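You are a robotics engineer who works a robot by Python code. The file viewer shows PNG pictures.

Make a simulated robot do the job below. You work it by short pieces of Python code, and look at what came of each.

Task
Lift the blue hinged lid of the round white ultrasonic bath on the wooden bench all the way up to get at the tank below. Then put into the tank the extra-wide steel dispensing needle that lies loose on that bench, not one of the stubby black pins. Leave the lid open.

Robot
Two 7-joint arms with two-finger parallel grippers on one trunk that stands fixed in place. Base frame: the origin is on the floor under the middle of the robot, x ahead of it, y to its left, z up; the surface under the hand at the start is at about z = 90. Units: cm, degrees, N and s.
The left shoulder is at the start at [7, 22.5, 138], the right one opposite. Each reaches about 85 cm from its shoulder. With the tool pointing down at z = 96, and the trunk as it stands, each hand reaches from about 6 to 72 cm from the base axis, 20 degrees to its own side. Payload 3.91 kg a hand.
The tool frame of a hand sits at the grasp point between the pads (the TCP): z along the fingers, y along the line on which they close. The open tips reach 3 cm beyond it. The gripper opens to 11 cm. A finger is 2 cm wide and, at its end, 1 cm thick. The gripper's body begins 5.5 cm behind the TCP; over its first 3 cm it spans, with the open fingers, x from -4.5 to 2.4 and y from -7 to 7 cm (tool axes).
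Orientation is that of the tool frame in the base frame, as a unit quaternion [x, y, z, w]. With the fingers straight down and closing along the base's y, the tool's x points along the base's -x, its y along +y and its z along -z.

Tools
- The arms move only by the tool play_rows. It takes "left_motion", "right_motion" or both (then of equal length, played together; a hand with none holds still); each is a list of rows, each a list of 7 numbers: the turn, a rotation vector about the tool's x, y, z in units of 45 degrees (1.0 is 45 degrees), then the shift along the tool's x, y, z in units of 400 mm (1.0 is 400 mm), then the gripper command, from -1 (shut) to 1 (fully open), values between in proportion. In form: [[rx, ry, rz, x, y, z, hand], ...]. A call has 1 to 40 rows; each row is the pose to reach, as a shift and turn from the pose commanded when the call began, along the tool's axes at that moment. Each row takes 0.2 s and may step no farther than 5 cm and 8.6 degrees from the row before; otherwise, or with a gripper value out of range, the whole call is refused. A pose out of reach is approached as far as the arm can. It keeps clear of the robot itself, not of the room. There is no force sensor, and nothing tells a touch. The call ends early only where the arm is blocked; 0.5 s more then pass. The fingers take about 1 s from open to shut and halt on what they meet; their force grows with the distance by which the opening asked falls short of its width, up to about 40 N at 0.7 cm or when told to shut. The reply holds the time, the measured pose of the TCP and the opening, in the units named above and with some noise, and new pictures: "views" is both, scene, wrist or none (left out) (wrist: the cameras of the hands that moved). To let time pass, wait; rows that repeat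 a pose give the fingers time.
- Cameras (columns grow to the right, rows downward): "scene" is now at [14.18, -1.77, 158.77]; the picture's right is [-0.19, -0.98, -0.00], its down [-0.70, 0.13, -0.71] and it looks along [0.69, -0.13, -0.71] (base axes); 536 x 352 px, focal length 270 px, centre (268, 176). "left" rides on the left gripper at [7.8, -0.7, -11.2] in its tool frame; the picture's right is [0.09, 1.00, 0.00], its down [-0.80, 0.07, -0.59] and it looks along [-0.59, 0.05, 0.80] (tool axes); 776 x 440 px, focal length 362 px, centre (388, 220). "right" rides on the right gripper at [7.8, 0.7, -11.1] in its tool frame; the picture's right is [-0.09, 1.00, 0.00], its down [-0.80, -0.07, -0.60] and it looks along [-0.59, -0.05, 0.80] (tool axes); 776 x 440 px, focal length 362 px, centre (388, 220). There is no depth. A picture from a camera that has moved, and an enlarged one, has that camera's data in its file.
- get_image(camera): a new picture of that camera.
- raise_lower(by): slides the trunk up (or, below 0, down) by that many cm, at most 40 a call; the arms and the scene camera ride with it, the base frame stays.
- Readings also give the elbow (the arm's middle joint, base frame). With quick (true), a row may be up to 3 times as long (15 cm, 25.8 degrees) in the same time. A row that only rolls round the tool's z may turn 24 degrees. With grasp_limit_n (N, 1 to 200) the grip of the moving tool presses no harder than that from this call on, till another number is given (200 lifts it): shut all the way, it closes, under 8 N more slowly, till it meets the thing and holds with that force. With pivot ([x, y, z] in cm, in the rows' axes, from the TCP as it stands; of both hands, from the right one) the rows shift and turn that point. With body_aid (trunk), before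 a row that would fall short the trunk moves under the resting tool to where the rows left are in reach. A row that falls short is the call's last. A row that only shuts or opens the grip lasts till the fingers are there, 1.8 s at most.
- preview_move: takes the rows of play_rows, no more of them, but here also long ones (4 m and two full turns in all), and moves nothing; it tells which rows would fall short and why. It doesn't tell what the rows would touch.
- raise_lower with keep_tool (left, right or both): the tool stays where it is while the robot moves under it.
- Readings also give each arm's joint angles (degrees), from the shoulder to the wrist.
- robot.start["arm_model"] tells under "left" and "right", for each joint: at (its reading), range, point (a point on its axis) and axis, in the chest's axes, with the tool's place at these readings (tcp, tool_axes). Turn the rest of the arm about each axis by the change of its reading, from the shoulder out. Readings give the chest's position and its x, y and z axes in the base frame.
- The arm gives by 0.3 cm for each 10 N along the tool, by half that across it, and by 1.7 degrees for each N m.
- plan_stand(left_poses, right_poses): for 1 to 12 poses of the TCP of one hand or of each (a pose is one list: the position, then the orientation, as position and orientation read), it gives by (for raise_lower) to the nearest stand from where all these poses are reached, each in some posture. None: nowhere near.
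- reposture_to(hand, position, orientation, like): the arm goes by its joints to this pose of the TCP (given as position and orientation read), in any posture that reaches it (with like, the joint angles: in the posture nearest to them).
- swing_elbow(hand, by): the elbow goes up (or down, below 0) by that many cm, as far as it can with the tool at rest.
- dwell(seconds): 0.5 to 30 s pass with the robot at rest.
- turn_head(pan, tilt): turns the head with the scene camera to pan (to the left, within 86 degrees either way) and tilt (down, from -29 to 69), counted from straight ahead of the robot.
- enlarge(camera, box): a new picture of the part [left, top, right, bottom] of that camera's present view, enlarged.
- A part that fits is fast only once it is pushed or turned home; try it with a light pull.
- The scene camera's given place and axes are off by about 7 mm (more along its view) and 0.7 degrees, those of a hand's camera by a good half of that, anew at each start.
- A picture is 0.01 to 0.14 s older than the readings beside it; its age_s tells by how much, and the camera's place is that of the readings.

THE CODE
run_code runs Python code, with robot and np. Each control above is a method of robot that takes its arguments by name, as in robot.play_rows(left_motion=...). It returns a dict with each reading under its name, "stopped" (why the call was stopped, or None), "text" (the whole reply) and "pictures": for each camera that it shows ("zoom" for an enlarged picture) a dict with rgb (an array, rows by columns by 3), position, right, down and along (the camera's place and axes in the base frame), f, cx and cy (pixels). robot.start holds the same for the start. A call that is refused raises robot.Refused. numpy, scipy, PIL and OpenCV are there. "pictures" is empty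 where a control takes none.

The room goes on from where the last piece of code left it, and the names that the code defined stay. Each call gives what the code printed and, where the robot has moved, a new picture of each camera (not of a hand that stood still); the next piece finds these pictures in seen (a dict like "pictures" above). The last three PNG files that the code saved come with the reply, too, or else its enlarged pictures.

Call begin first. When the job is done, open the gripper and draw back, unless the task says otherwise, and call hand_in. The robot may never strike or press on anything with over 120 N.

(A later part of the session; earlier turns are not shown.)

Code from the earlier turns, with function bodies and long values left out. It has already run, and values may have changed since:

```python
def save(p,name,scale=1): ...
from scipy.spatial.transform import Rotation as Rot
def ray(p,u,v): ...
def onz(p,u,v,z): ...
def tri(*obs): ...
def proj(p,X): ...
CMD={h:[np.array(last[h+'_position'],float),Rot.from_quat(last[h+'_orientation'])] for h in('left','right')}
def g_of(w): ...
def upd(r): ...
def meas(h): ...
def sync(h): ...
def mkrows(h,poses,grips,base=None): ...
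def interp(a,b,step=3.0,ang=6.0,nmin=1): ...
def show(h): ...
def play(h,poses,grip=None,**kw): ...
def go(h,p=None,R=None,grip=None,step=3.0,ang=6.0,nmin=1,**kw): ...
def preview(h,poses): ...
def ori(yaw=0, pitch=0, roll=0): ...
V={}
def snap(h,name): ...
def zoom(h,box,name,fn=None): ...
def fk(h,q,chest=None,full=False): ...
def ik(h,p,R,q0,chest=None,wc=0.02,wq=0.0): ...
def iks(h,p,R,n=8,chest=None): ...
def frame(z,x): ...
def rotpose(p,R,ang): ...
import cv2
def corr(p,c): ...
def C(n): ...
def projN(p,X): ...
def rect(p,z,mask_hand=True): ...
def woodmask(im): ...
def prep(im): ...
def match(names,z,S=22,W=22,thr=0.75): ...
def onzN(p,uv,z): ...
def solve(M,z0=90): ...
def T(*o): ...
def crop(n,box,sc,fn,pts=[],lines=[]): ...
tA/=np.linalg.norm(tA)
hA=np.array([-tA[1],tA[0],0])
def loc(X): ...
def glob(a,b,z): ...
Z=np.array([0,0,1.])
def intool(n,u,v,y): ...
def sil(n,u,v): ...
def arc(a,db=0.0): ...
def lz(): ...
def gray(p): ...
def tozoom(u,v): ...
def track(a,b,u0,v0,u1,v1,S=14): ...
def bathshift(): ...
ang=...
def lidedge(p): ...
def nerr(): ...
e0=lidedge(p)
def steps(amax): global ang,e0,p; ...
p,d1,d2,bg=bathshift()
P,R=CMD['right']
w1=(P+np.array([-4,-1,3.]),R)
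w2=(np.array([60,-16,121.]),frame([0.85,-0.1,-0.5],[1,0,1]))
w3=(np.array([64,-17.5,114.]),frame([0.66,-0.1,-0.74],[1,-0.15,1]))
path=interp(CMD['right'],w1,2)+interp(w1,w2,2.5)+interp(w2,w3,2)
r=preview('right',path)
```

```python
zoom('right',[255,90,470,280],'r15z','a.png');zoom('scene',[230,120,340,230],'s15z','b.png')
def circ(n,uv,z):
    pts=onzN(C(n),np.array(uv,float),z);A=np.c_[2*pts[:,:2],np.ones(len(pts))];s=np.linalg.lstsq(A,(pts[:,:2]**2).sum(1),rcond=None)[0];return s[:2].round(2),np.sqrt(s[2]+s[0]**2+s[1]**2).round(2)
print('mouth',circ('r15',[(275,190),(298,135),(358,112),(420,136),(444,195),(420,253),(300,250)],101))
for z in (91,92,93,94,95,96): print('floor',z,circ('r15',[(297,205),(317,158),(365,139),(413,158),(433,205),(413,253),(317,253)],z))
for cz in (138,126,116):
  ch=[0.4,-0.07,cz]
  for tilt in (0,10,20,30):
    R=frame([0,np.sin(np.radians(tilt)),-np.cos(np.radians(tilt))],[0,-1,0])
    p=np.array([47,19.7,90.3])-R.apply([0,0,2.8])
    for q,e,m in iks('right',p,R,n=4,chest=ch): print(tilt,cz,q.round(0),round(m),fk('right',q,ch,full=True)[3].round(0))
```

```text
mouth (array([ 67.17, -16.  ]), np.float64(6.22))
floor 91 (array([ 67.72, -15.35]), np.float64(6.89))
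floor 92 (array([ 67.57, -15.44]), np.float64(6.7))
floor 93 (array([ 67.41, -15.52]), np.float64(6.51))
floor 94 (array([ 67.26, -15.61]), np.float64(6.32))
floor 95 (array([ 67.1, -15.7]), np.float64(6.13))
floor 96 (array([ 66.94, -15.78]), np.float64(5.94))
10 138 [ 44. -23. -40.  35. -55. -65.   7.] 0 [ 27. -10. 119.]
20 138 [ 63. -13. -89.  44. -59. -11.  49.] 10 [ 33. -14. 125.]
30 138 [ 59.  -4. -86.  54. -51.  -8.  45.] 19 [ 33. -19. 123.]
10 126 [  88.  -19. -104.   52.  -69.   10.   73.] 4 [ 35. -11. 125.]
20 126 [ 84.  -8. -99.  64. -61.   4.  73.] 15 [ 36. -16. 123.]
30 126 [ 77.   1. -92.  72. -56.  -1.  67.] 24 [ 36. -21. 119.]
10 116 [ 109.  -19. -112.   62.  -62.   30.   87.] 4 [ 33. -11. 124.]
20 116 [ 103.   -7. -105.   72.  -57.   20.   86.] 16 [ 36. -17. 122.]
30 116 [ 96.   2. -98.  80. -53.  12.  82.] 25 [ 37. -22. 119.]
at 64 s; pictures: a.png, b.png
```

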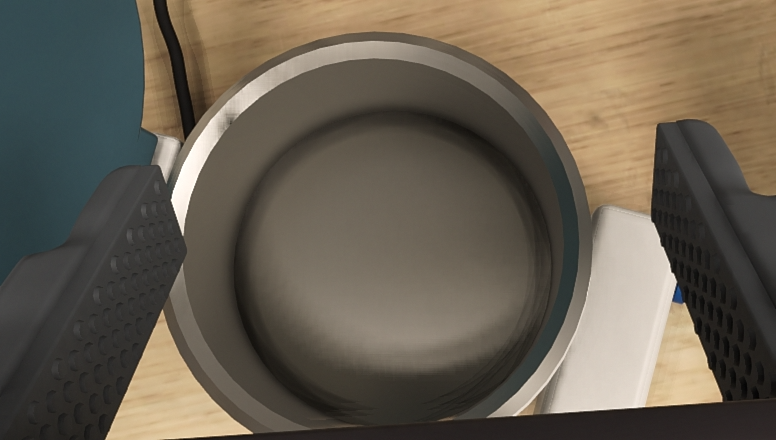

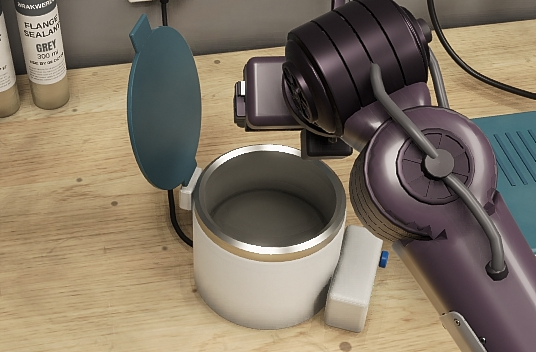

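```python
print(onz(C('s15z'),272,190,94.5),loc(onz(C('s15z'),272,190,94.5)),loc(onz(C('s15z'),272,190,93.5)))
PL3=(np.array([42,46,130.]),frame([0.75,-0.3,-0.55],[0,0,1]))
r=preview('left',interp(CMD['left'],(np.array([47,32,122.]),CMD['left'][1]))+interp((np.array([47,32,122.]),CMD['left'][1]),PL3))
if 'every row' in r['text']:
    go('left',[47,32,122]);go('left',*PL3)
go('right',[57,-20,122],frame([0.75,-0.05,-0.66],[1,-0.1,1]))
r=upd(robot.turn_head(pan=22,tilt=50));V['s16']=r['pictures']['scene'];save(V['s16'],'a.png',2)
```

```text
[ 74.01549804 -17.8140964   94.5       ] [ 7.09 -1.28 94.5 ] [ 8.05 -1.47 93.5 ]
every row is in reach
left t 65.9 pos [ 46.94  32.02 122.03] err [-0.06  0.02  0.03] rot err [-0.3  0.3  0.1] w 11.0 J [83.9, 97.9, -113.7, 107.6, 19.2, 51.2, -102.2] elbow [4.41, 52.42, 137.41] chest [0.58, 0.25, 137.99]
left t 68.7 pos [ 41.94  46.17 129.89] err [-0.06  0.17 -0.11] rot err [-0.4  0.2 -0.3] w 11.0 J [75.8, 124.1, -68.7, 121.2, -36.6, 26.4, -93.3] elbow [-7.55, 48.39, 142.53] chest [0.28, 0.24, 137.97]
right t 70.1 pos [ 56.89 -20.11 122.05] err [-0.11 -0.11  0.05] rot err [ 0.  -0.1 -0.4] w 9.03 J [16.4, 6.2, -3.9, 122.1, -18.6, -89.6, -150.7] elbow [17.3, -25.47, 109.7] chest [0.31, 0.17, 137.98]
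at 71 s; pictures: scene, right, left, a.png
```

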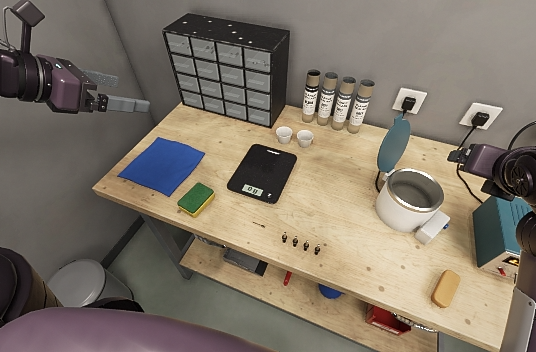

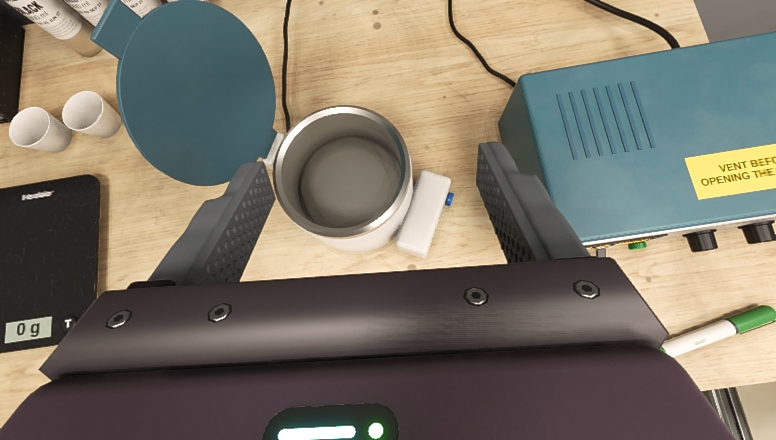

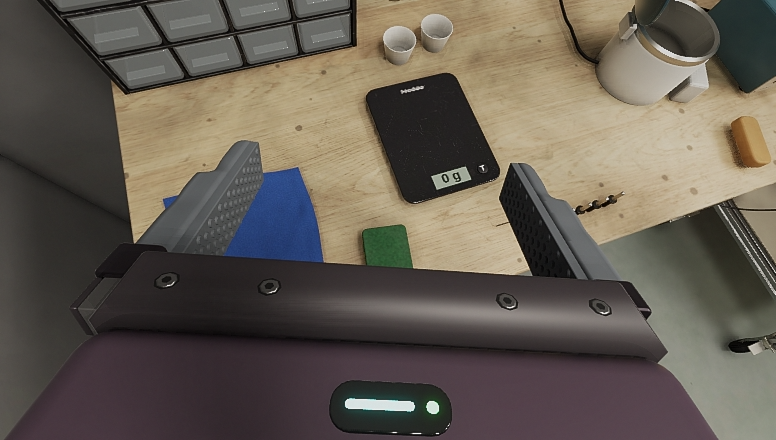

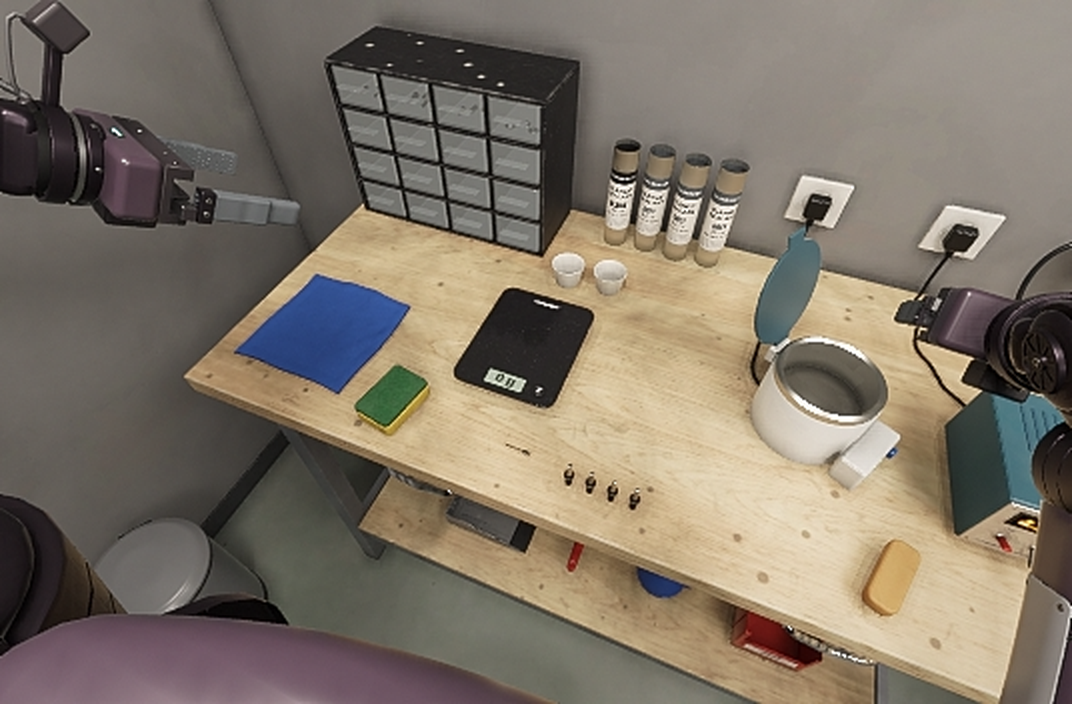

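```python
def Rpick(tilt,yaw=0):
    return Rot.from_euler('z',yaw,degrees=True)*frame([0,np.sin(np.radians(tilt)),-np.cos(np.radians(tilt))],[0,-1,0])
go('right',[48,-23,124],frame([0.8,0.1,-0.6],[0.3,-1,0.4]))
pv=np.array([45,-4,120.]);Rv=Rpick(25)
q,e,m=ik('right',pv,Rv,np.array([95,30,-105,100,-60,10,80.]));print(q.round(),e,m,fk('right',q,full=True)[3])
r=upd(robot.reposture_to(hand='right',position=list(pv),orientation=list(Rv.as_quat()),like=list(map(float,q))))
print(r['stopped']);CMD['right']=[pv,Rv];show('right')
```

```text
right t 74.5 pos [ 47.98 -22.96 124.03] err [-0.02  0.04  0.03] rot err [ 0.3 -0.  -0.1] w 9.03 J [2.7, -9.8, 1.4, 141.9, 20.5, -91.7, -145.3] elbow [10.56, -17.29, 108.57] chest [0.21, 0.2, 138.06]
[ 111.   40. -104.  110.  -58.   22.   77.] 0.0006904535402850203 25.577593645825267 [ 29.57390793 -39.88205576 146.34835272]
None
right t 80.3 pos [ 45.02  -3.97 120.02] err [0.02 0.03 0.02] rot err [-0.3  0.  -0.2] w 9.03 J [110.5, 40.2, -103.3, 111.4, -59.3, 21.3, 78.1] elbow [29.81, -40.25, 146.23] chest [0.37, 0.25, 138.06]
at 80 s; pictures: scene, right
```

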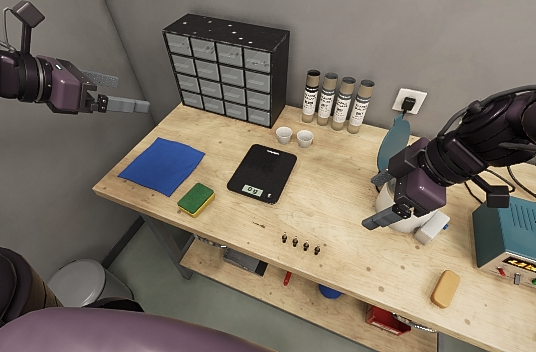

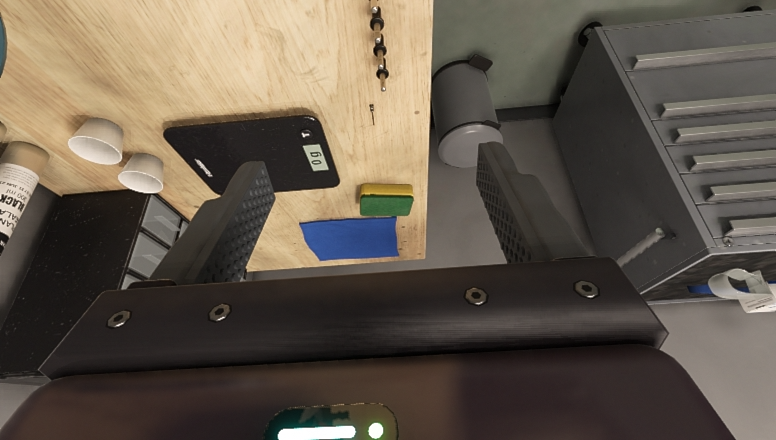

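```python
r=upd(robot.raise_lower(by=-14));print(r['stopped'])
for h in CMD: CMD[h][0]=CMD[h][0]+[0,0,-14];show(h)
TILT=13
Rp=Rpick(TILT,-1)
def tipto(X,R): return np.array(X,float)-R.apply([0,0,3.0])
hov=(tipto([47,18.5,97.5],Rp),Rp)
path=interp(CMD['right'],hov,2.5)
r=preview('right',path+interp(hov,(tipto([47,19.8,90.2],Rp),Rp),2))
if 'every row' in r['text']:
    play('right',path,grip=g_of(3))
    save(snap('right','r17'),'a.png')
```

```text
None
left t 82.4 pos [ 41.95  45.97 116.07] err [-0.05 -0.03  0.07] rot err [-0.4  0.1 -0.3] w 11.0 J [76.5, 123.8, -68.6, 121.0, -37.3, 26.4, -93.4] elbow [-7.45, 48.59, 127.74] chest [0.28, 0.18, 123.79]
right t 82.4 pos [ 44.88  -4.1  106.01] err [-0.12 -0.1   0.01] rot err [-0.2  0.  -0.1] w 9.03 J [112.1, 40.0, -104.6, 111.6, -58.4, 22.3, 78.7] elbow [29.78, -40.39, 132.28] chest [0.28, 0.18, 123.79]
every row is in reach
right t 85.0 pos [ 46.81  17.67 100.28] err [-0.18 -0.16 -0.14] rot err [-0.1  0.1 -0.3] w 3.0 J [105.9, -10.7, -107.1, 70.7, -61.9, 22.3, 88.2] elbow [35.35, -14.93, 131.32] chest [0.41, 0.31, 124.03]
at 85 s; pictures: scene, right, left, a.png
```

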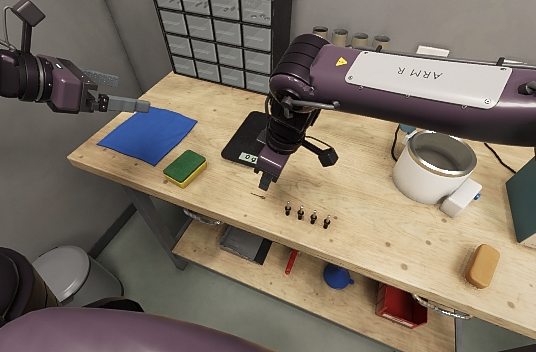

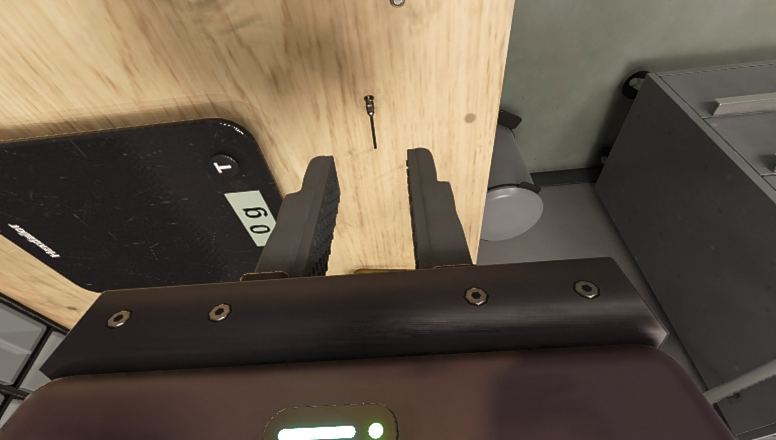

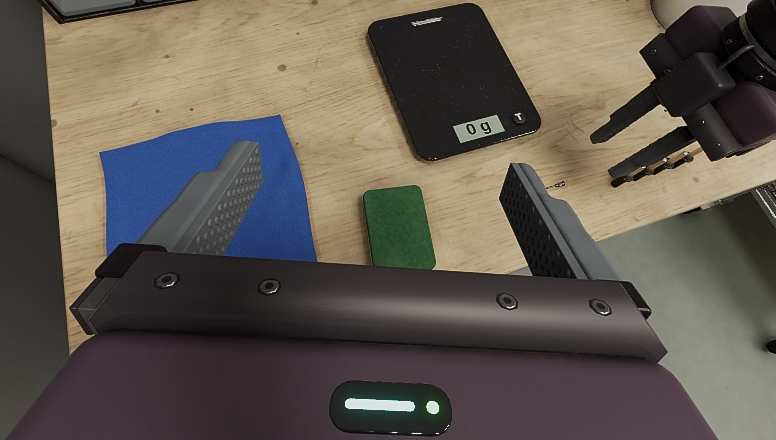

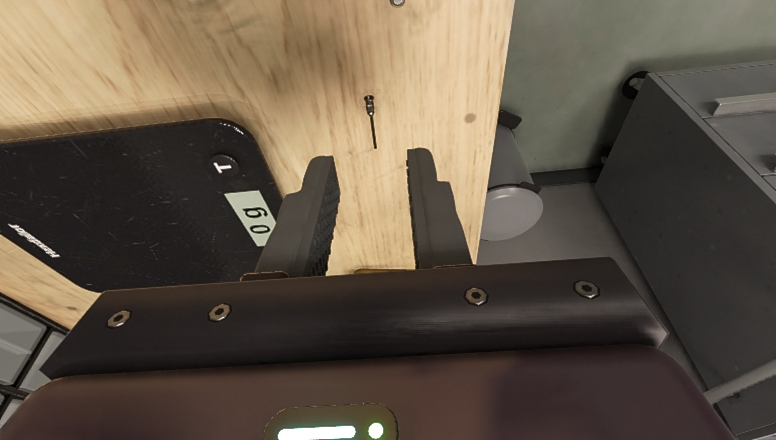

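```python
zoom('right',[305,85,440,162],'r17z','a.png')
PL4=(np.array([45,42,104.]),frame([0.08,-1,-0.2],[0,0,1]))
r=preview('left',interp(CMD['left'],PL4))
if 'every row' in r['text']: go('left',*PL4)
go('right',tipto([47.1,19.7,92.6],Rp),Rp,step=1.5)
zoom('right',[305,105,440,205],'r18z','b.png');save(snap('left','l18'),'c.png')
```

```text
every row is in reach
left t 90.3 pos [ 44.94  42.05 103.86] err [-0.06  0.05 -0.14] rot err [-0.4  0.  -0.1] w 11.0 J [-62.5, 98.2, 30.6, 75.5, 3.0, 90.7, -117.8] elbow [12.53, 51.95, 124.61] chest [0.55, 0.43, 123.98]
right t 91.5 pos [46.93 18.97 95.44] err [-0.16 -0.06 -0.08] rot err [-0.1  0.1 -0.2] w 3.0 J [100.2, -14.3, -110.3, 65.9, -59.0, 19.4, 86.9] elbow [35.37, -13.46, 128.45] chest [0.58, 0.45, 123.98]
at 92 s; pictures: scene, right, left, a.png, b.png, c.png
```

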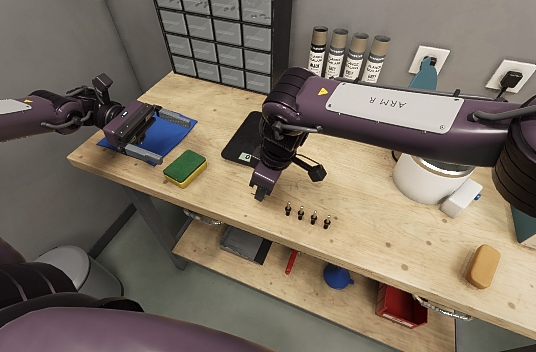

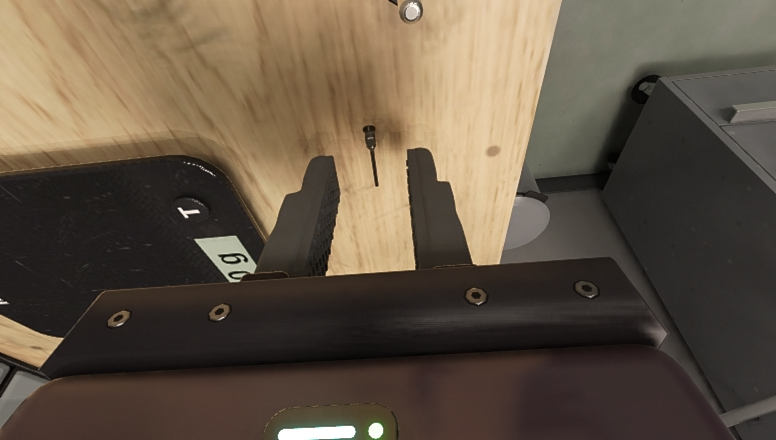

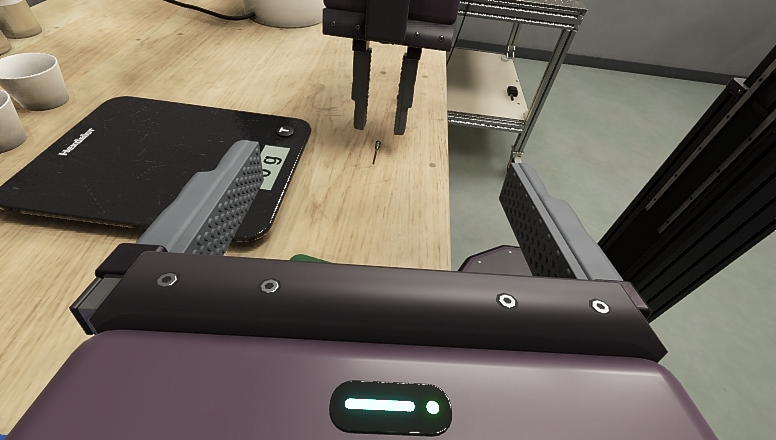

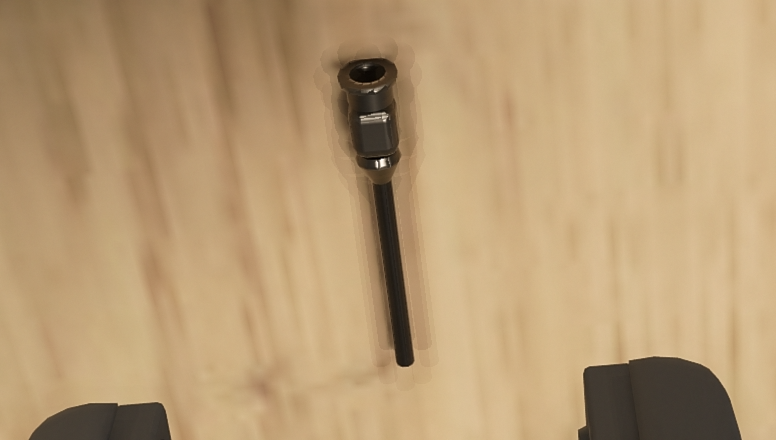

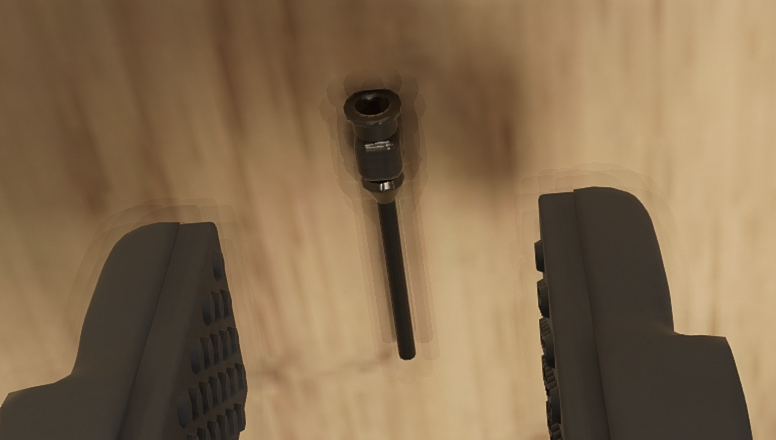

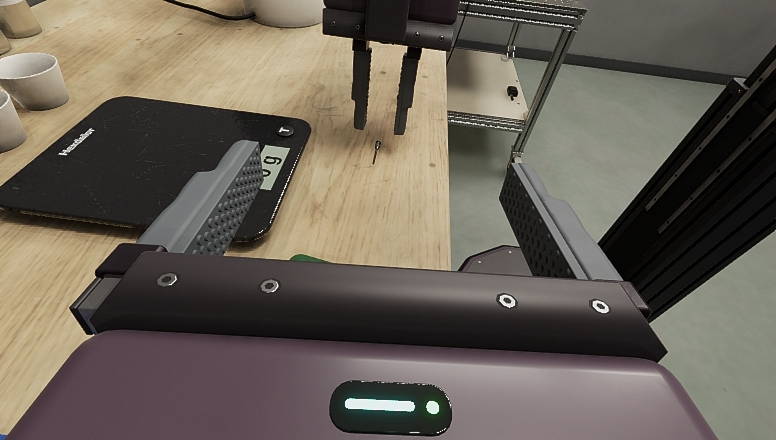

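```python
zoom('left',[335,105,425,175],'l18z','a.png')
print('hub end',T(('r17z',367,73),('r18z',372,104),('lz5',254,24),('sz2',135,187)))
print('neck',T(('r17z',382,179),('r18z',386,196),('lz5',326,33)))
print('tip',T(('r17z',405,362),('r18z',407,355),('lz5',463,52),('sz2',60,198)))
for n,u,v in [('r17z',367,73),('r18z',372,104)]: print(onz(C(n),u,v,90.33).round(2))
for n,u,v in [('r17z',405,362),('r18z',407,355)]: print(onz(C(n),u,v,90.3).round(2))
print('flange width',np.linalg.norm(onz(C('r18z'),344,105,90.33)-onz(C('r18z'),401,103,90.33)),'hub width',np.linalg.norm(onz(C('r18z'),358,160,90.33)-onz(C('r18z'),402,156,90.33)))
P,R=meas('right');print([ (P+R.apply([x,y,3])).round(2) for x in(1,-1) for y in (1.5,-1.5)])
crop('l18z',(0,0,776,440),1,'b.png',pts=[P+R.apply([x,y,3]) for x in(1,-1) for y in (1.5,-1.5)]+[np.array([47.01,19.04,90.33]),np.array([47.09,22.78,90.35])])
```

```text
hub end (array([47.  , 19.04, 90.37]), array([0.02, 0.02, 0.03, 0.04]))
neck (array([47.03, 20.37, 90.24]), array([0.02, 0.02, 0.01]))
tip (array([47.11, 22.79, 90.3 ]), array([0.03, 0.02, 0.03, 0.03]))
[46.99 19.08 90.33]
[47.02 19.06 90.33]
[47.09 22.78 90.3 ]
[47.13 22.79 90.3 ]
flange width 0.6013147493151854 hub width 0.481940382920103
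[array([45.42, 18.7 , 92.29]), array([48.42, 18.63, 92.29]), array([45.46, 20.65, 92.74]), array([48.46, 20.58, 92.74])]
at 92 s; pictures: a.png, b.png
```

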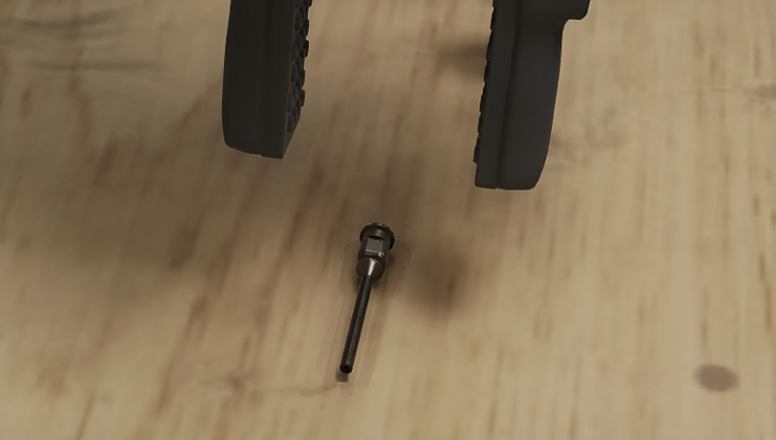

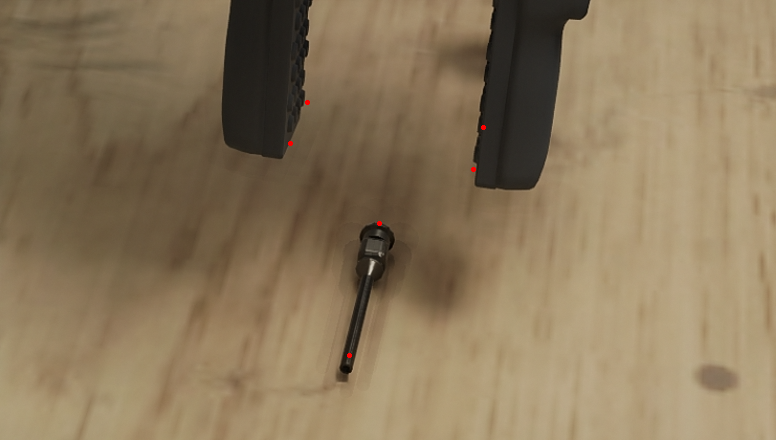

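```python
for tl in (9,7,5):
    Rq=Rpick(tl,-1.3);print(tl);preview('right',interp(CMD['right'],(tipto([47.1,19.75,90.1],Rq),Rq),1))
Rp=Rpick(8,-1.3)
go('right',tipto([47.15,19.8,91.2],Rp),Rp,step=0.7,ang=2,grip=g_of(2.0),nmin=5)
P,R=meas('right');print([ (P+R.apply([x,y,3])).round(2) for x in(1,-1) for y in (1.,-1.)])
zoom('right',[305,105,440,205],'r19z','a.png');zoom('left',[335,115,425,175],'l19z','b.png')
```

```text
9
every row is in reach
7
right hand would fall short: row 3 (row 3: the arm would meet the robot's body; short by 0.6 cm and 2.0 degrees; the last pose is in reach with the trunk moved by -5.0 cm; with body_aid the robot looks for a place from which the rows are in reach)
5
right hand would fall short: row 3 (row 3: joint 2 at its end (1 is at the shoulder); short by 1.0 cm and 3.0 degrees; no clear posture reaches the last pose from here; it does with the tool turned by [11.0, 10.0, 1.0] degrees about the base axes; with body_aid the robot looks for a place from which the rows are in reach)
right t 93.2 pos [47.06 19.32 94.06] err [-0.08 -0.06 -0.11] rot err [-0.2 -0.1  0.2] w 1.98 J [97.0, -20.5, -110.6, 56.3, -65.5, 19.2, 82.0] elbow [34.1, -10.16, 127.11] chest [0.52, 0.43, 124.53]
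[array([46.05, 18.75, 90.95]), array([48.05, 18.72, 90.95]), array([46.09, 20.74, 91.22]), array([48.09, 20.7 , 91.22])]
at 93 s; pictures: scene, right, a.png, b.png
```

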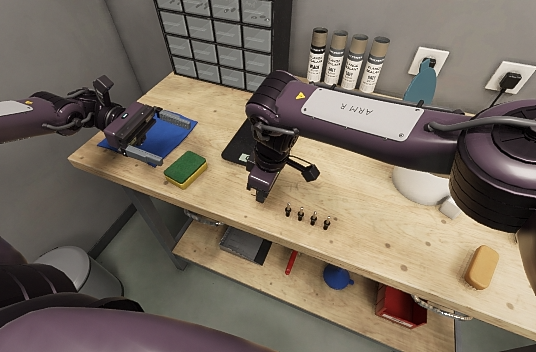

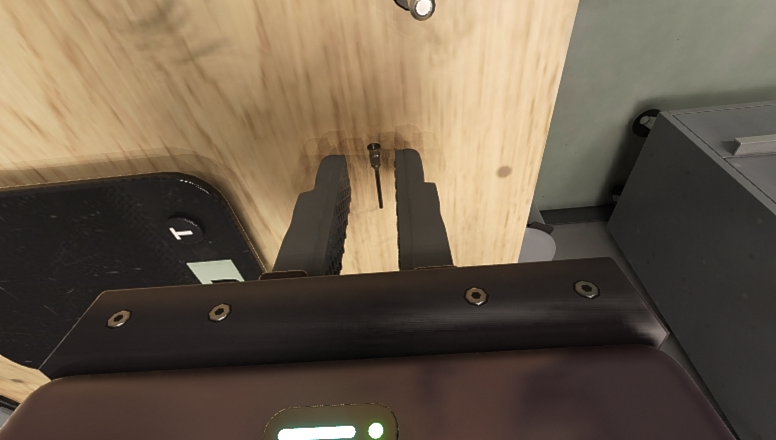

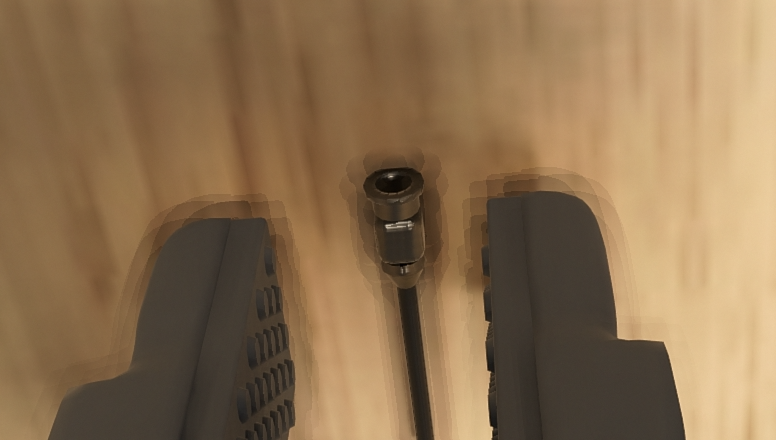

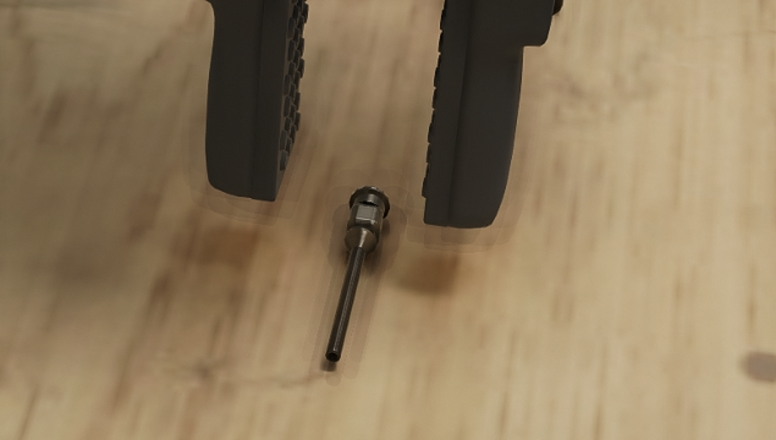

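```python
Rp=Rpick(9,-1.3)
go('right',tipto([47.07,19.8,90.32],Rp),Rp,step=0.25,ang=2,grip=g_of(1.4),nmin=5)
P,R=meas('right');print([ (P+R.apply([x,y,3])).round(2) for x in(1,-1) for y in (.7,-.7)])
zoom('right',[320,130,430,215],'r20z','a.png');zoom('left',[335,115,425,175],'l20z','b.png')
```

```text
right t 94.5 pos [47.28 19.3  93.28] err [ 0.22 -0.03 -0.  ] rot err [-0.2  0.1  0.2] w 1.4 J [95.8, -19.6, -110.6, 57.2, -64.3, 18.0, 82.0] elbow [34.89, -10.67, 126.45] chest [0.53, 0.41, 124.53]
[array([46.56, 18.78, 90.16]), array([47.96, 18.75, 90.16]), array([46.6 , 20.76, 90.47]), array([48.  , 20.73, 90.47])]
at 95 s; pictures: scene, right, a.png, b.png
```

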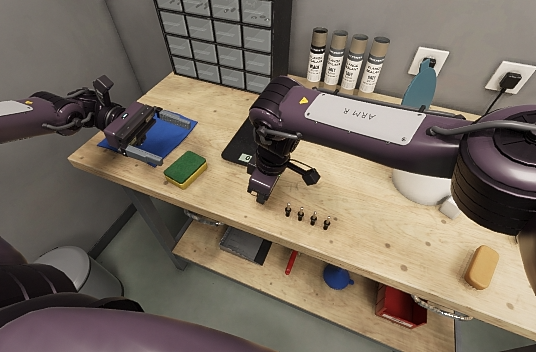

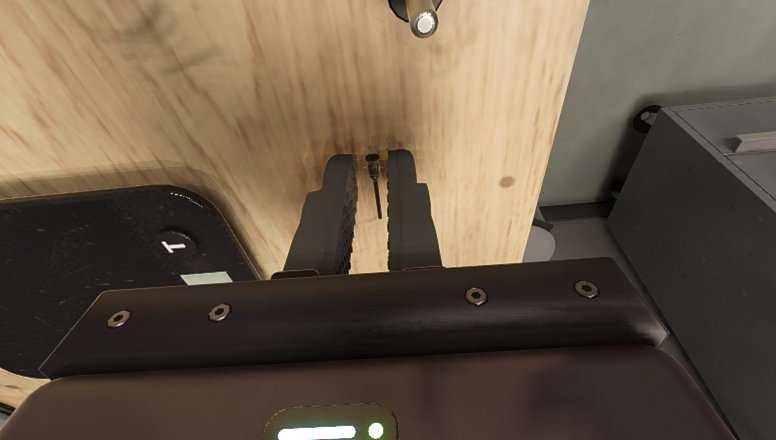

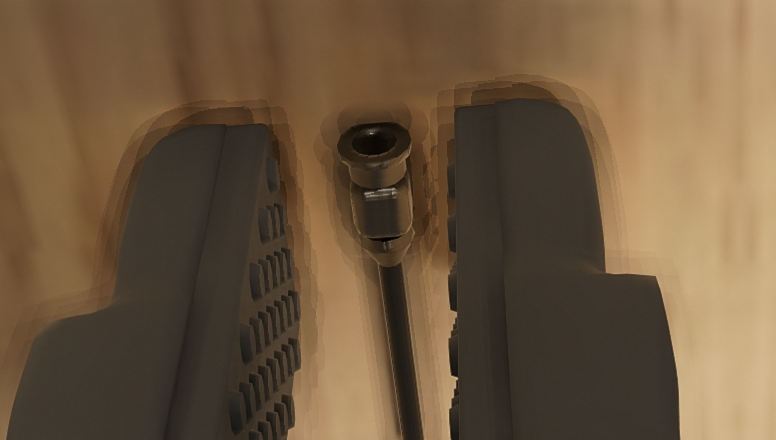

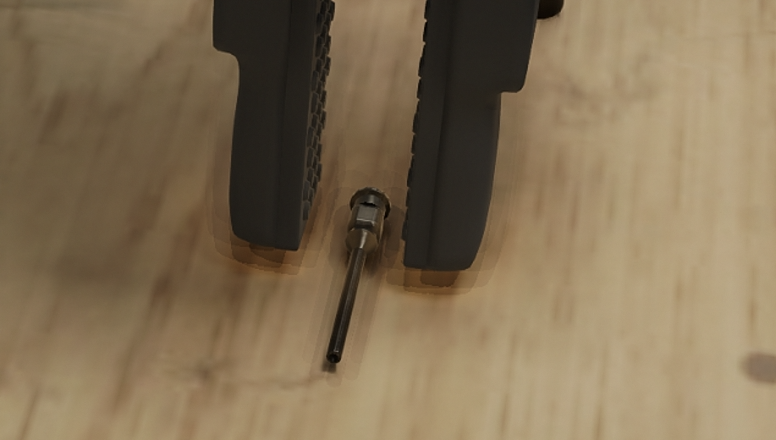

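```python
go('right',tipto([46.97,19.75,90.15],Rp),Rp,nmin=3)
P,R=meas('right');print([ (P+R.apply([x,y,3])).round(2) for x in(1,-1) for y in (.7,-.7)])
go('right',grip=g_of(0.8),nmin=3,grasp_limit_n=12)
go('right',grip=-1,nmin=6,grasp_limit_n=12)
zoom('left',[335,115,425,175],'l21z','a.png')
go('right',CMD['right'][0]+[0,-0.5,3],step=0.6)
zoom('right',[320,130,430,235],'r22z','b.png');zoom('left',[325,85,435,175],'l22z','c.png')
```

```text
right t 95.6 pos [46.91 19.31 93.03] err [-0.05  0.03 -0.08] rot err [-0.2  0.   0.2] w 1.41 J [95.6, -19.5, -110.6, 57.4, -64.2, 17.7, 82.2] elbow [34.72, -10.72, 126.43] chest [0.53, 0.4, 124.54]
[array([46.2 , 18.8 , 89.91]), array([47.6 , 18.77, 89.91]), array([46.24, 20.77, 90.22]), array([47.64, 20.75, 90.22])]
right t 97.3 pos [46.94 19.3  93.04] err [-0.02  0.02 -0.07] rot err [-0.3  0.2 -0.3] w 1.1 J [95.6, -19.8, -110.6, 57.0, -64.5, 17.9, 82.4] elbow [34.67, -10.48, 126.43] chest [0.54, 0.4, 124.53]
right t 98.8 pos [46.89 19.27 93.04] err [-0.07 -0.01 -0.07] rot err [0.1 0.2 0.2] w 0.43 J [95.5, -19.2, -110.4, 57.7, -64.1, 17.6, 82.2] elbow [34.82, -10.78, 126.28] chest [0.51, 0.4, 124.53]
right t 100.3 pos [46.89 18.71 95.99] err [-0.07 -0.07 -0.12] rot err [0.2 0.3 0.2] w 0.43 J [98.6, -17.2, -107.5, 60.6, -66.7, 18.4, 82.7] elbow [35.09, -11.9, 127.81] chest [0.51, 0.41, 124.34]
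at 100 s; pictures: scene, right, a.png, b.png, c.png
```

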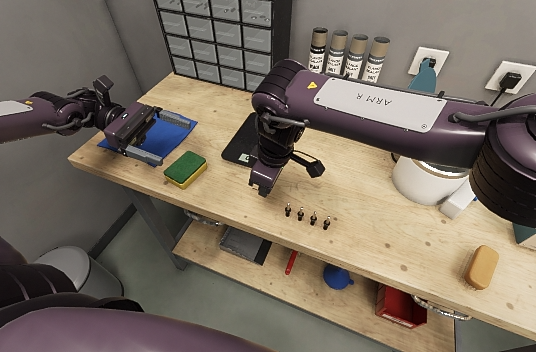

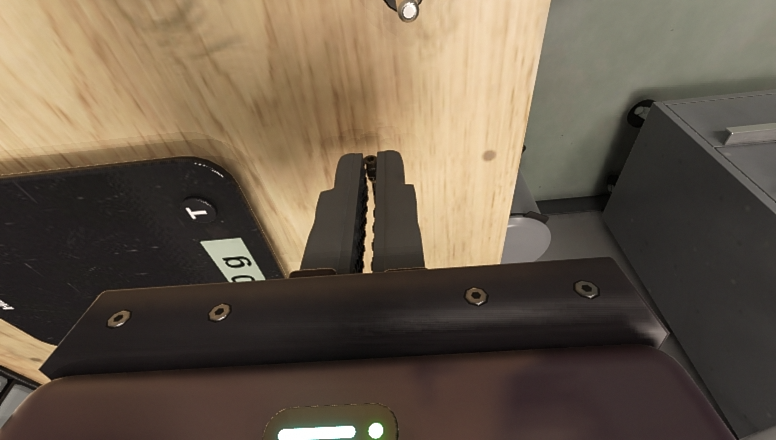

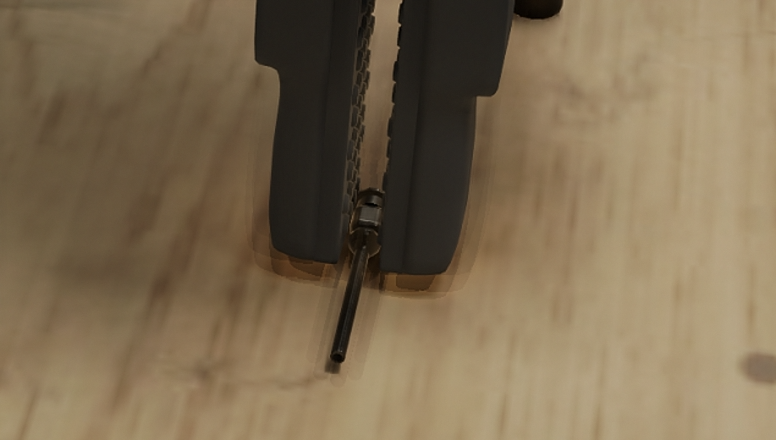

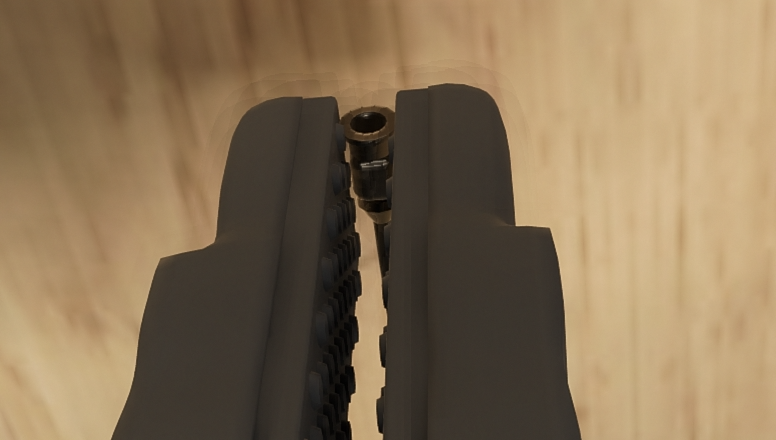

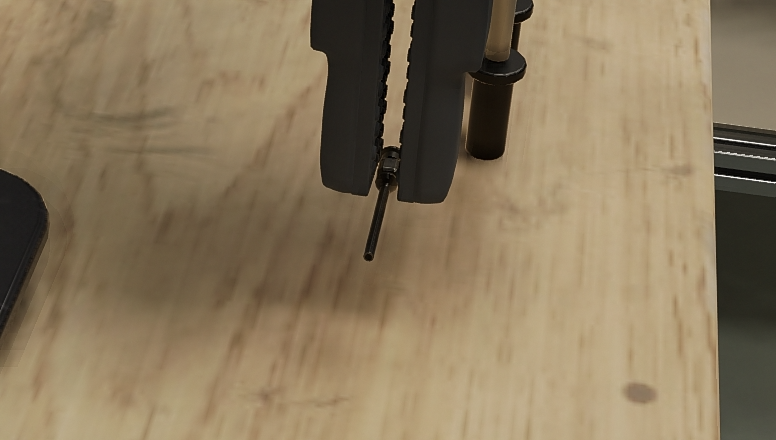

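```python
ztk=hA*np.sin(np.radians(8))-tA*np.sin(np.radians(7))-Z;Rk=frame(ztk,tA)
w1=(tipto([47,17,103],Rpick(14)),Rpick(14));w2=(tipto([49,-4,106],Rpick(14,-8)),Rpick(14,-8));w3=(tipto([56,-18,106],Rk),Rk);w4=(tipto(glob(0,1.0,105),Rk),Rk);w5=(tipto(glob(0,1.0,96),Rk),Rk)
pa=interp(CMD['right'],w1,2)+interp(w1,w2,2.5)+interp(w2,w3,2.5);pb=interp(w3,w4,2)
r=preview('right',pa+pb+interp(w4,w5,2.5))
if 'every row' in r['text']:
    play('right',pa)
    upd(robot.turn_head(pan=-8,tilt=42))
    save(snap('right','r23'),'a.png')
```

```text
every row is in reach
right t 105.1 pos [ 55.46 -18.23 108.81] err [-0.01 -0.1  -0.14] rot err [-0.   0.4  0.1] w 0.43 J [123.0, 35.8, -117.8, 93.9, -72.8, 18.7, 83.7] elbow [28.71, -38.58, 137.4] chest [0.46, 0.25, 124.43]
at 106 s; pictures: scene, right, a.png
```

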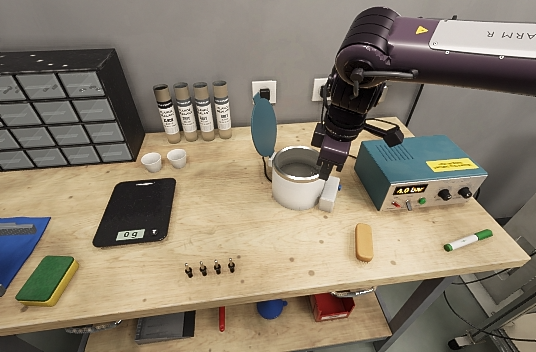

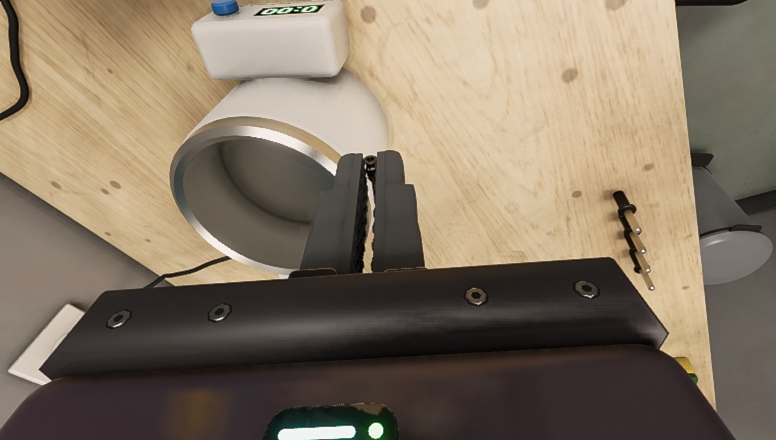

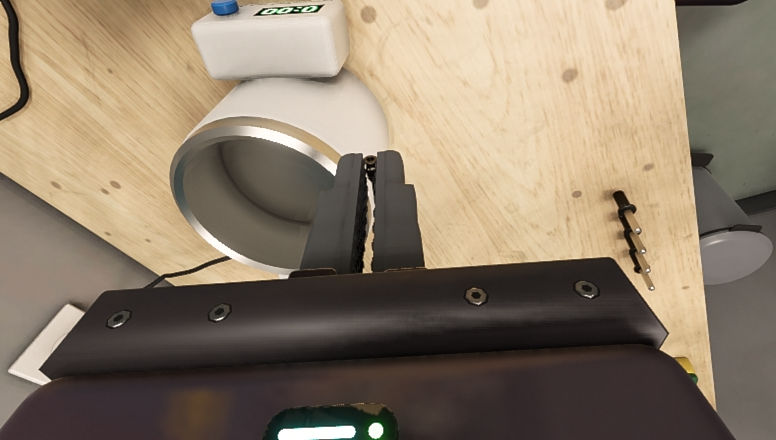

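```python
th=np.radians(np.arange(0,361,6))
ring=lambda r_,z:[np.array([67.15+r_*np.cos(t),-15.8+r_*np.sin(t),z]) for t in th]
crop('r23',(160,100,360,290),4,'a.png',pts=ring(6.2,101)+ring(6.2,95))
for u,v in [(221,152),(226,176),(243,197),(275,215),(305,222)]:
    o,d=ray(C('r23'),u,v);s=np.arange(5,40,0.02);X=o+np.outer(s,d);rr=np.hypot(X[:,0]-67.15,X[:,1]+15.8);i=np.where(rr<6.2)[0];print(X[i[-1]].round(2) if len(i) else None)
play('right',pb)
save(snap('right','r24'),'b.png');zoom('scene',[235,80,375,225],'s24z','c.png')
```

```text
[ 71.9  -19.77  95.06]
[ 72.91 -18.06  95.68]
[ 73.34 -15.73  95.73]
[ 72.48 -12.66  95.51]
[ 70.55 -10.63  95.43]
right t 108.1 pos [ 66.35 -16.58 107.93] err [ 0.2   0.12 -0.02] rot err [-0.   0.2  0.1] w 0.43 J [114.1, 16.7, -121.9, 58.2, -71.1, 27.6, 69.5] elbow [34.05, -29.48, 135.26] chest [0.41, 0.28, 124.36]
at 108 s; pictures: scene, right, a.png, b.png, c.png
```

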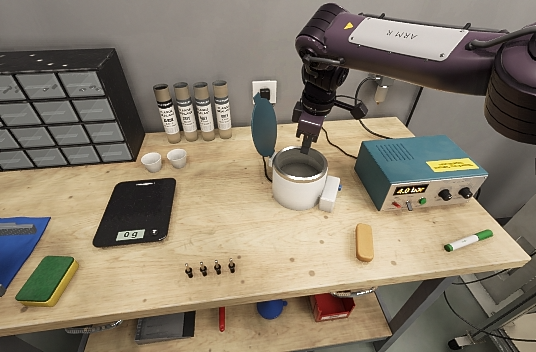

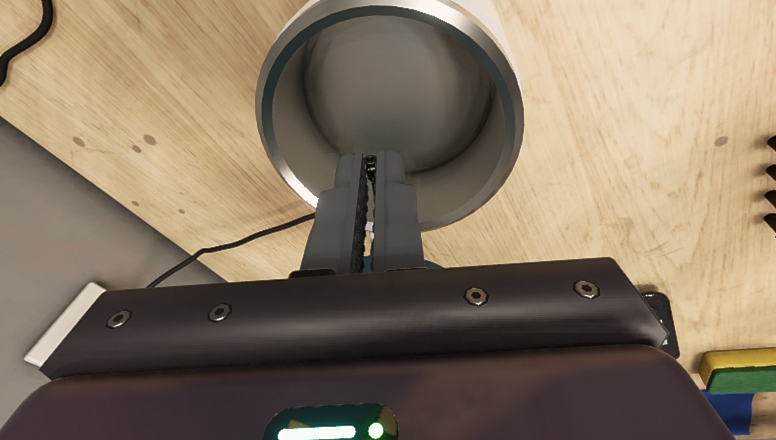

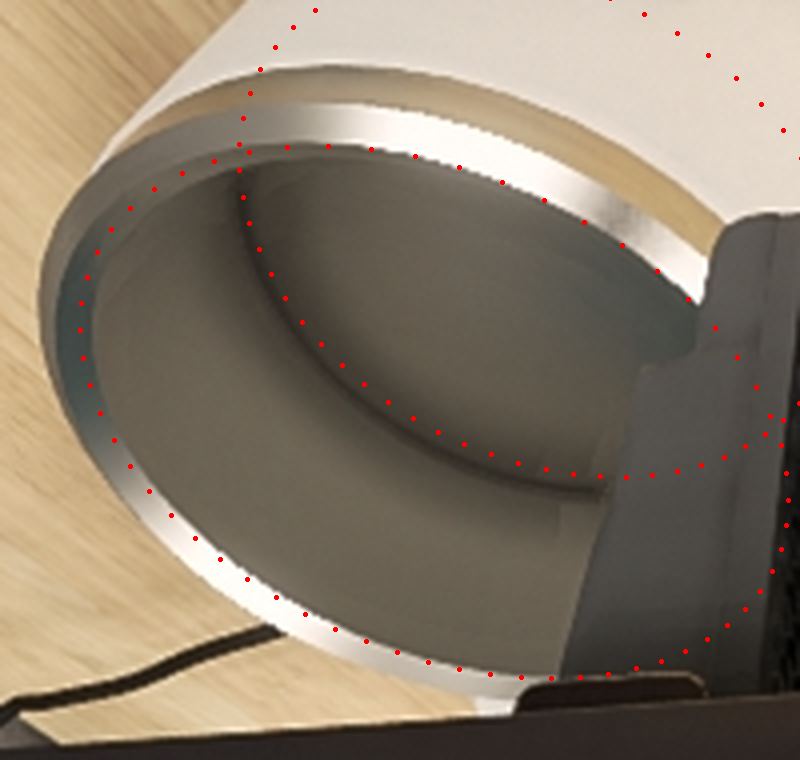

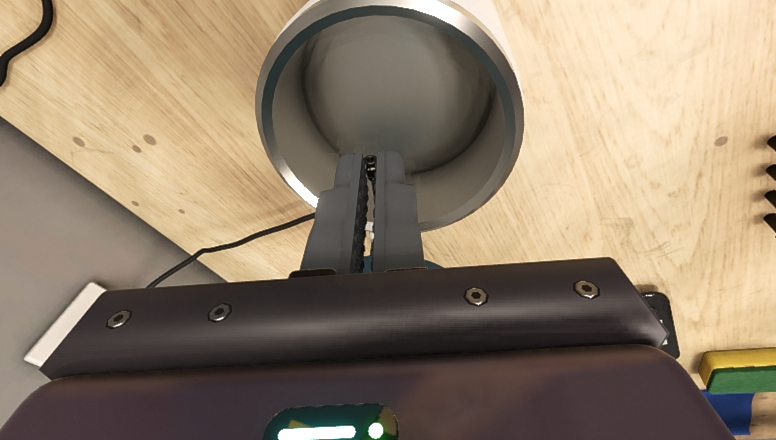

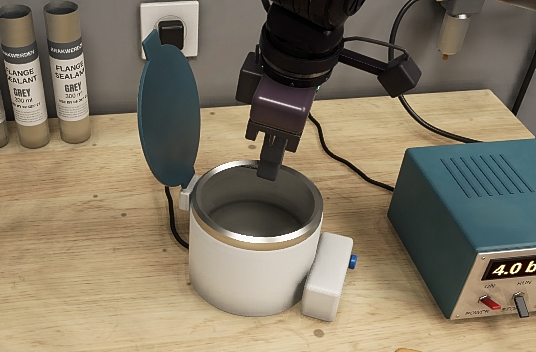

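```python
go('right',tipto(glob(0,1.0,98),Rk),Rk,step=1.4)
go('right',tipto(glob(0,1.0,96.1),Rk),Rk,step=0.5)
zoom('right',[290,100,460,240],'r25z','a.png');zoom('scene',[250,110,360,220],'s25z','c.png')
```

```text
right t 109.7 pos [ 66.25 -16.67 100.8 ] err [ 0.1   0.03 -0.15] rot err [0.  0.1 0.1] w 0.43 J [107.8, 18.0, -122.9, 60.5, -64.3, 22.7, 72.7] elbow [34.77, -29.87, 131.99] chest [0.36, 0.24, 124.31]
right t 110.9 pos [ 66.22 -16.7   99.04] err [ 0.07 -0.   -0.01] rot err [-0.   0.2  0.1] w 0.43 J [105.8, 17.9, -122.9, 60.2, -63.0, 21.4, 72.9] elbow [35.26, -30.15, 131.06] chest [0.38, 0.24, 124.31]
at 111 s; pictures: scene, right, a.png, c.png
```

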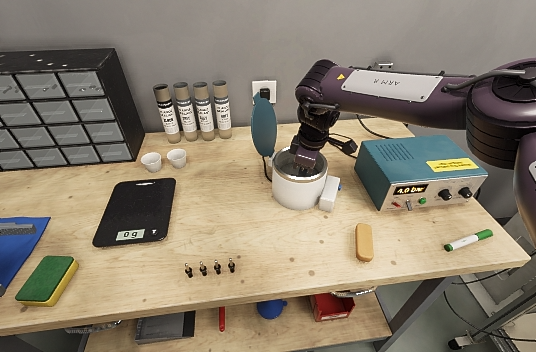

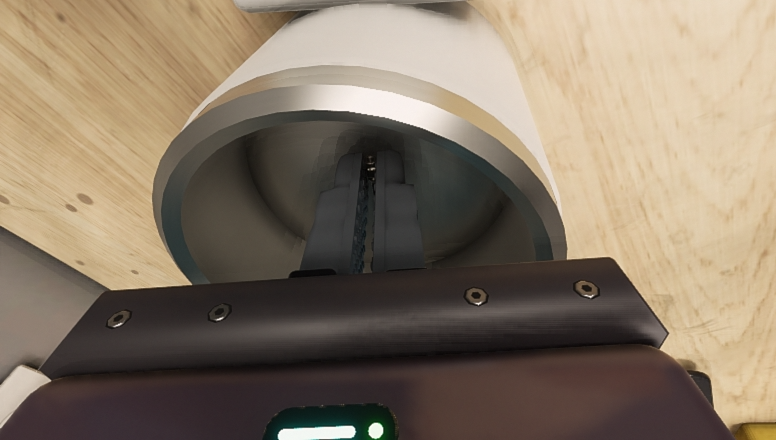

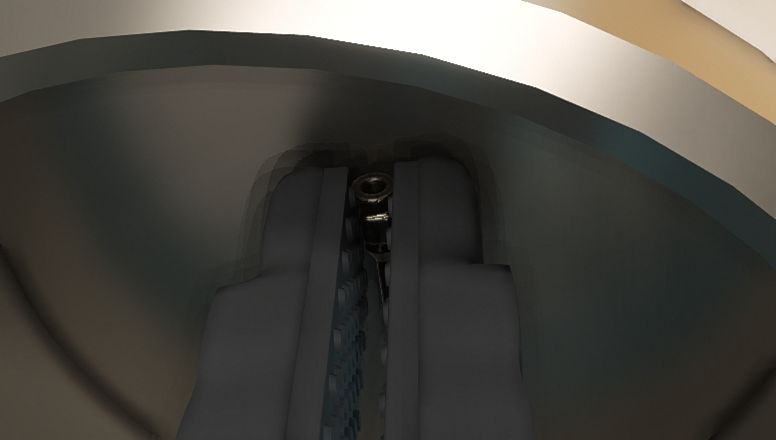

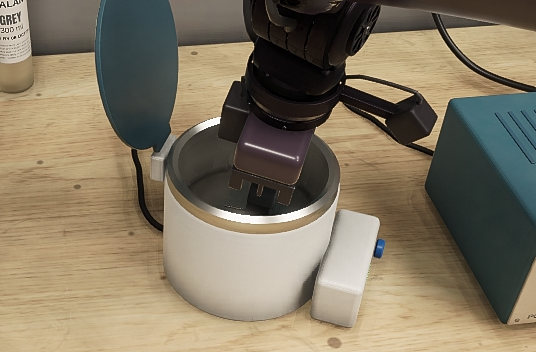

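```python
go('right',tipto(glob(0,1.0,95.8),Rk),Rk,nmin=2)
go('right',grip=g_of(1.2),nmin=5)
go('right',grip=g_of(2.5),nmin=4)
zoom('right',[290,100,460,240],'r26z','a.png')
go('right',tipto(glob(0,1.0,106),Rk),Rk,step=1.2)
zoom('right',[280,0,500,180],'r27z','b.png')
```

```text
right t 111.6 pos [ 66.07 -16.76  99.03] err [-0.08 -0.06  0.28] rot err [-0.1  0.2  0.1] w 0.43 J [105.6, 18.0, -122.9, 60.0, -62.8, 21.3, 72.8] elbow [35.44, -30.05, 131.03] chest [0.46, 0.28, 124.46]
right t 113.2 pos [ 66.35 -16.77  99.04] err [ 0.2  -0.07  0.29] rot err [-0.4 -0.1 -0.1] w 1.11 J [105.7, 18.0, -122.9, 60.2, -62.8, 21.0, 72.9] elbow [35.44, -30.05, 131.03] chest [0.53, 0.22, 124.35]
right t 114.6 pos [ 66.41 -16.84  99.17] err [ 0.26 -0.14  0.42] rot err [-0.4 -0.7 -0.1] w 2.42 J [105.9, 18.2, -122.8, 60.5, -62.6, 20.4, 73.1] elbow [35.03, -30.12, 131.4] chest [0.65, 0.15, 124.38]
right t 116.8 pos [ 66.03 -16.89 109.02] err [-0.12 -0.19  0.07] rot err [-0.2 -0.1 -0. ] w 2.53 J [115.3, 16.8, -121.9, 58.6, -71.8, 27.9, 69.6] elbow [33.9, -29.59, 136.18] chest [0.44, 0.31, 124.48]
at 117 s; pictures: scene, right, a.png, b.png
```

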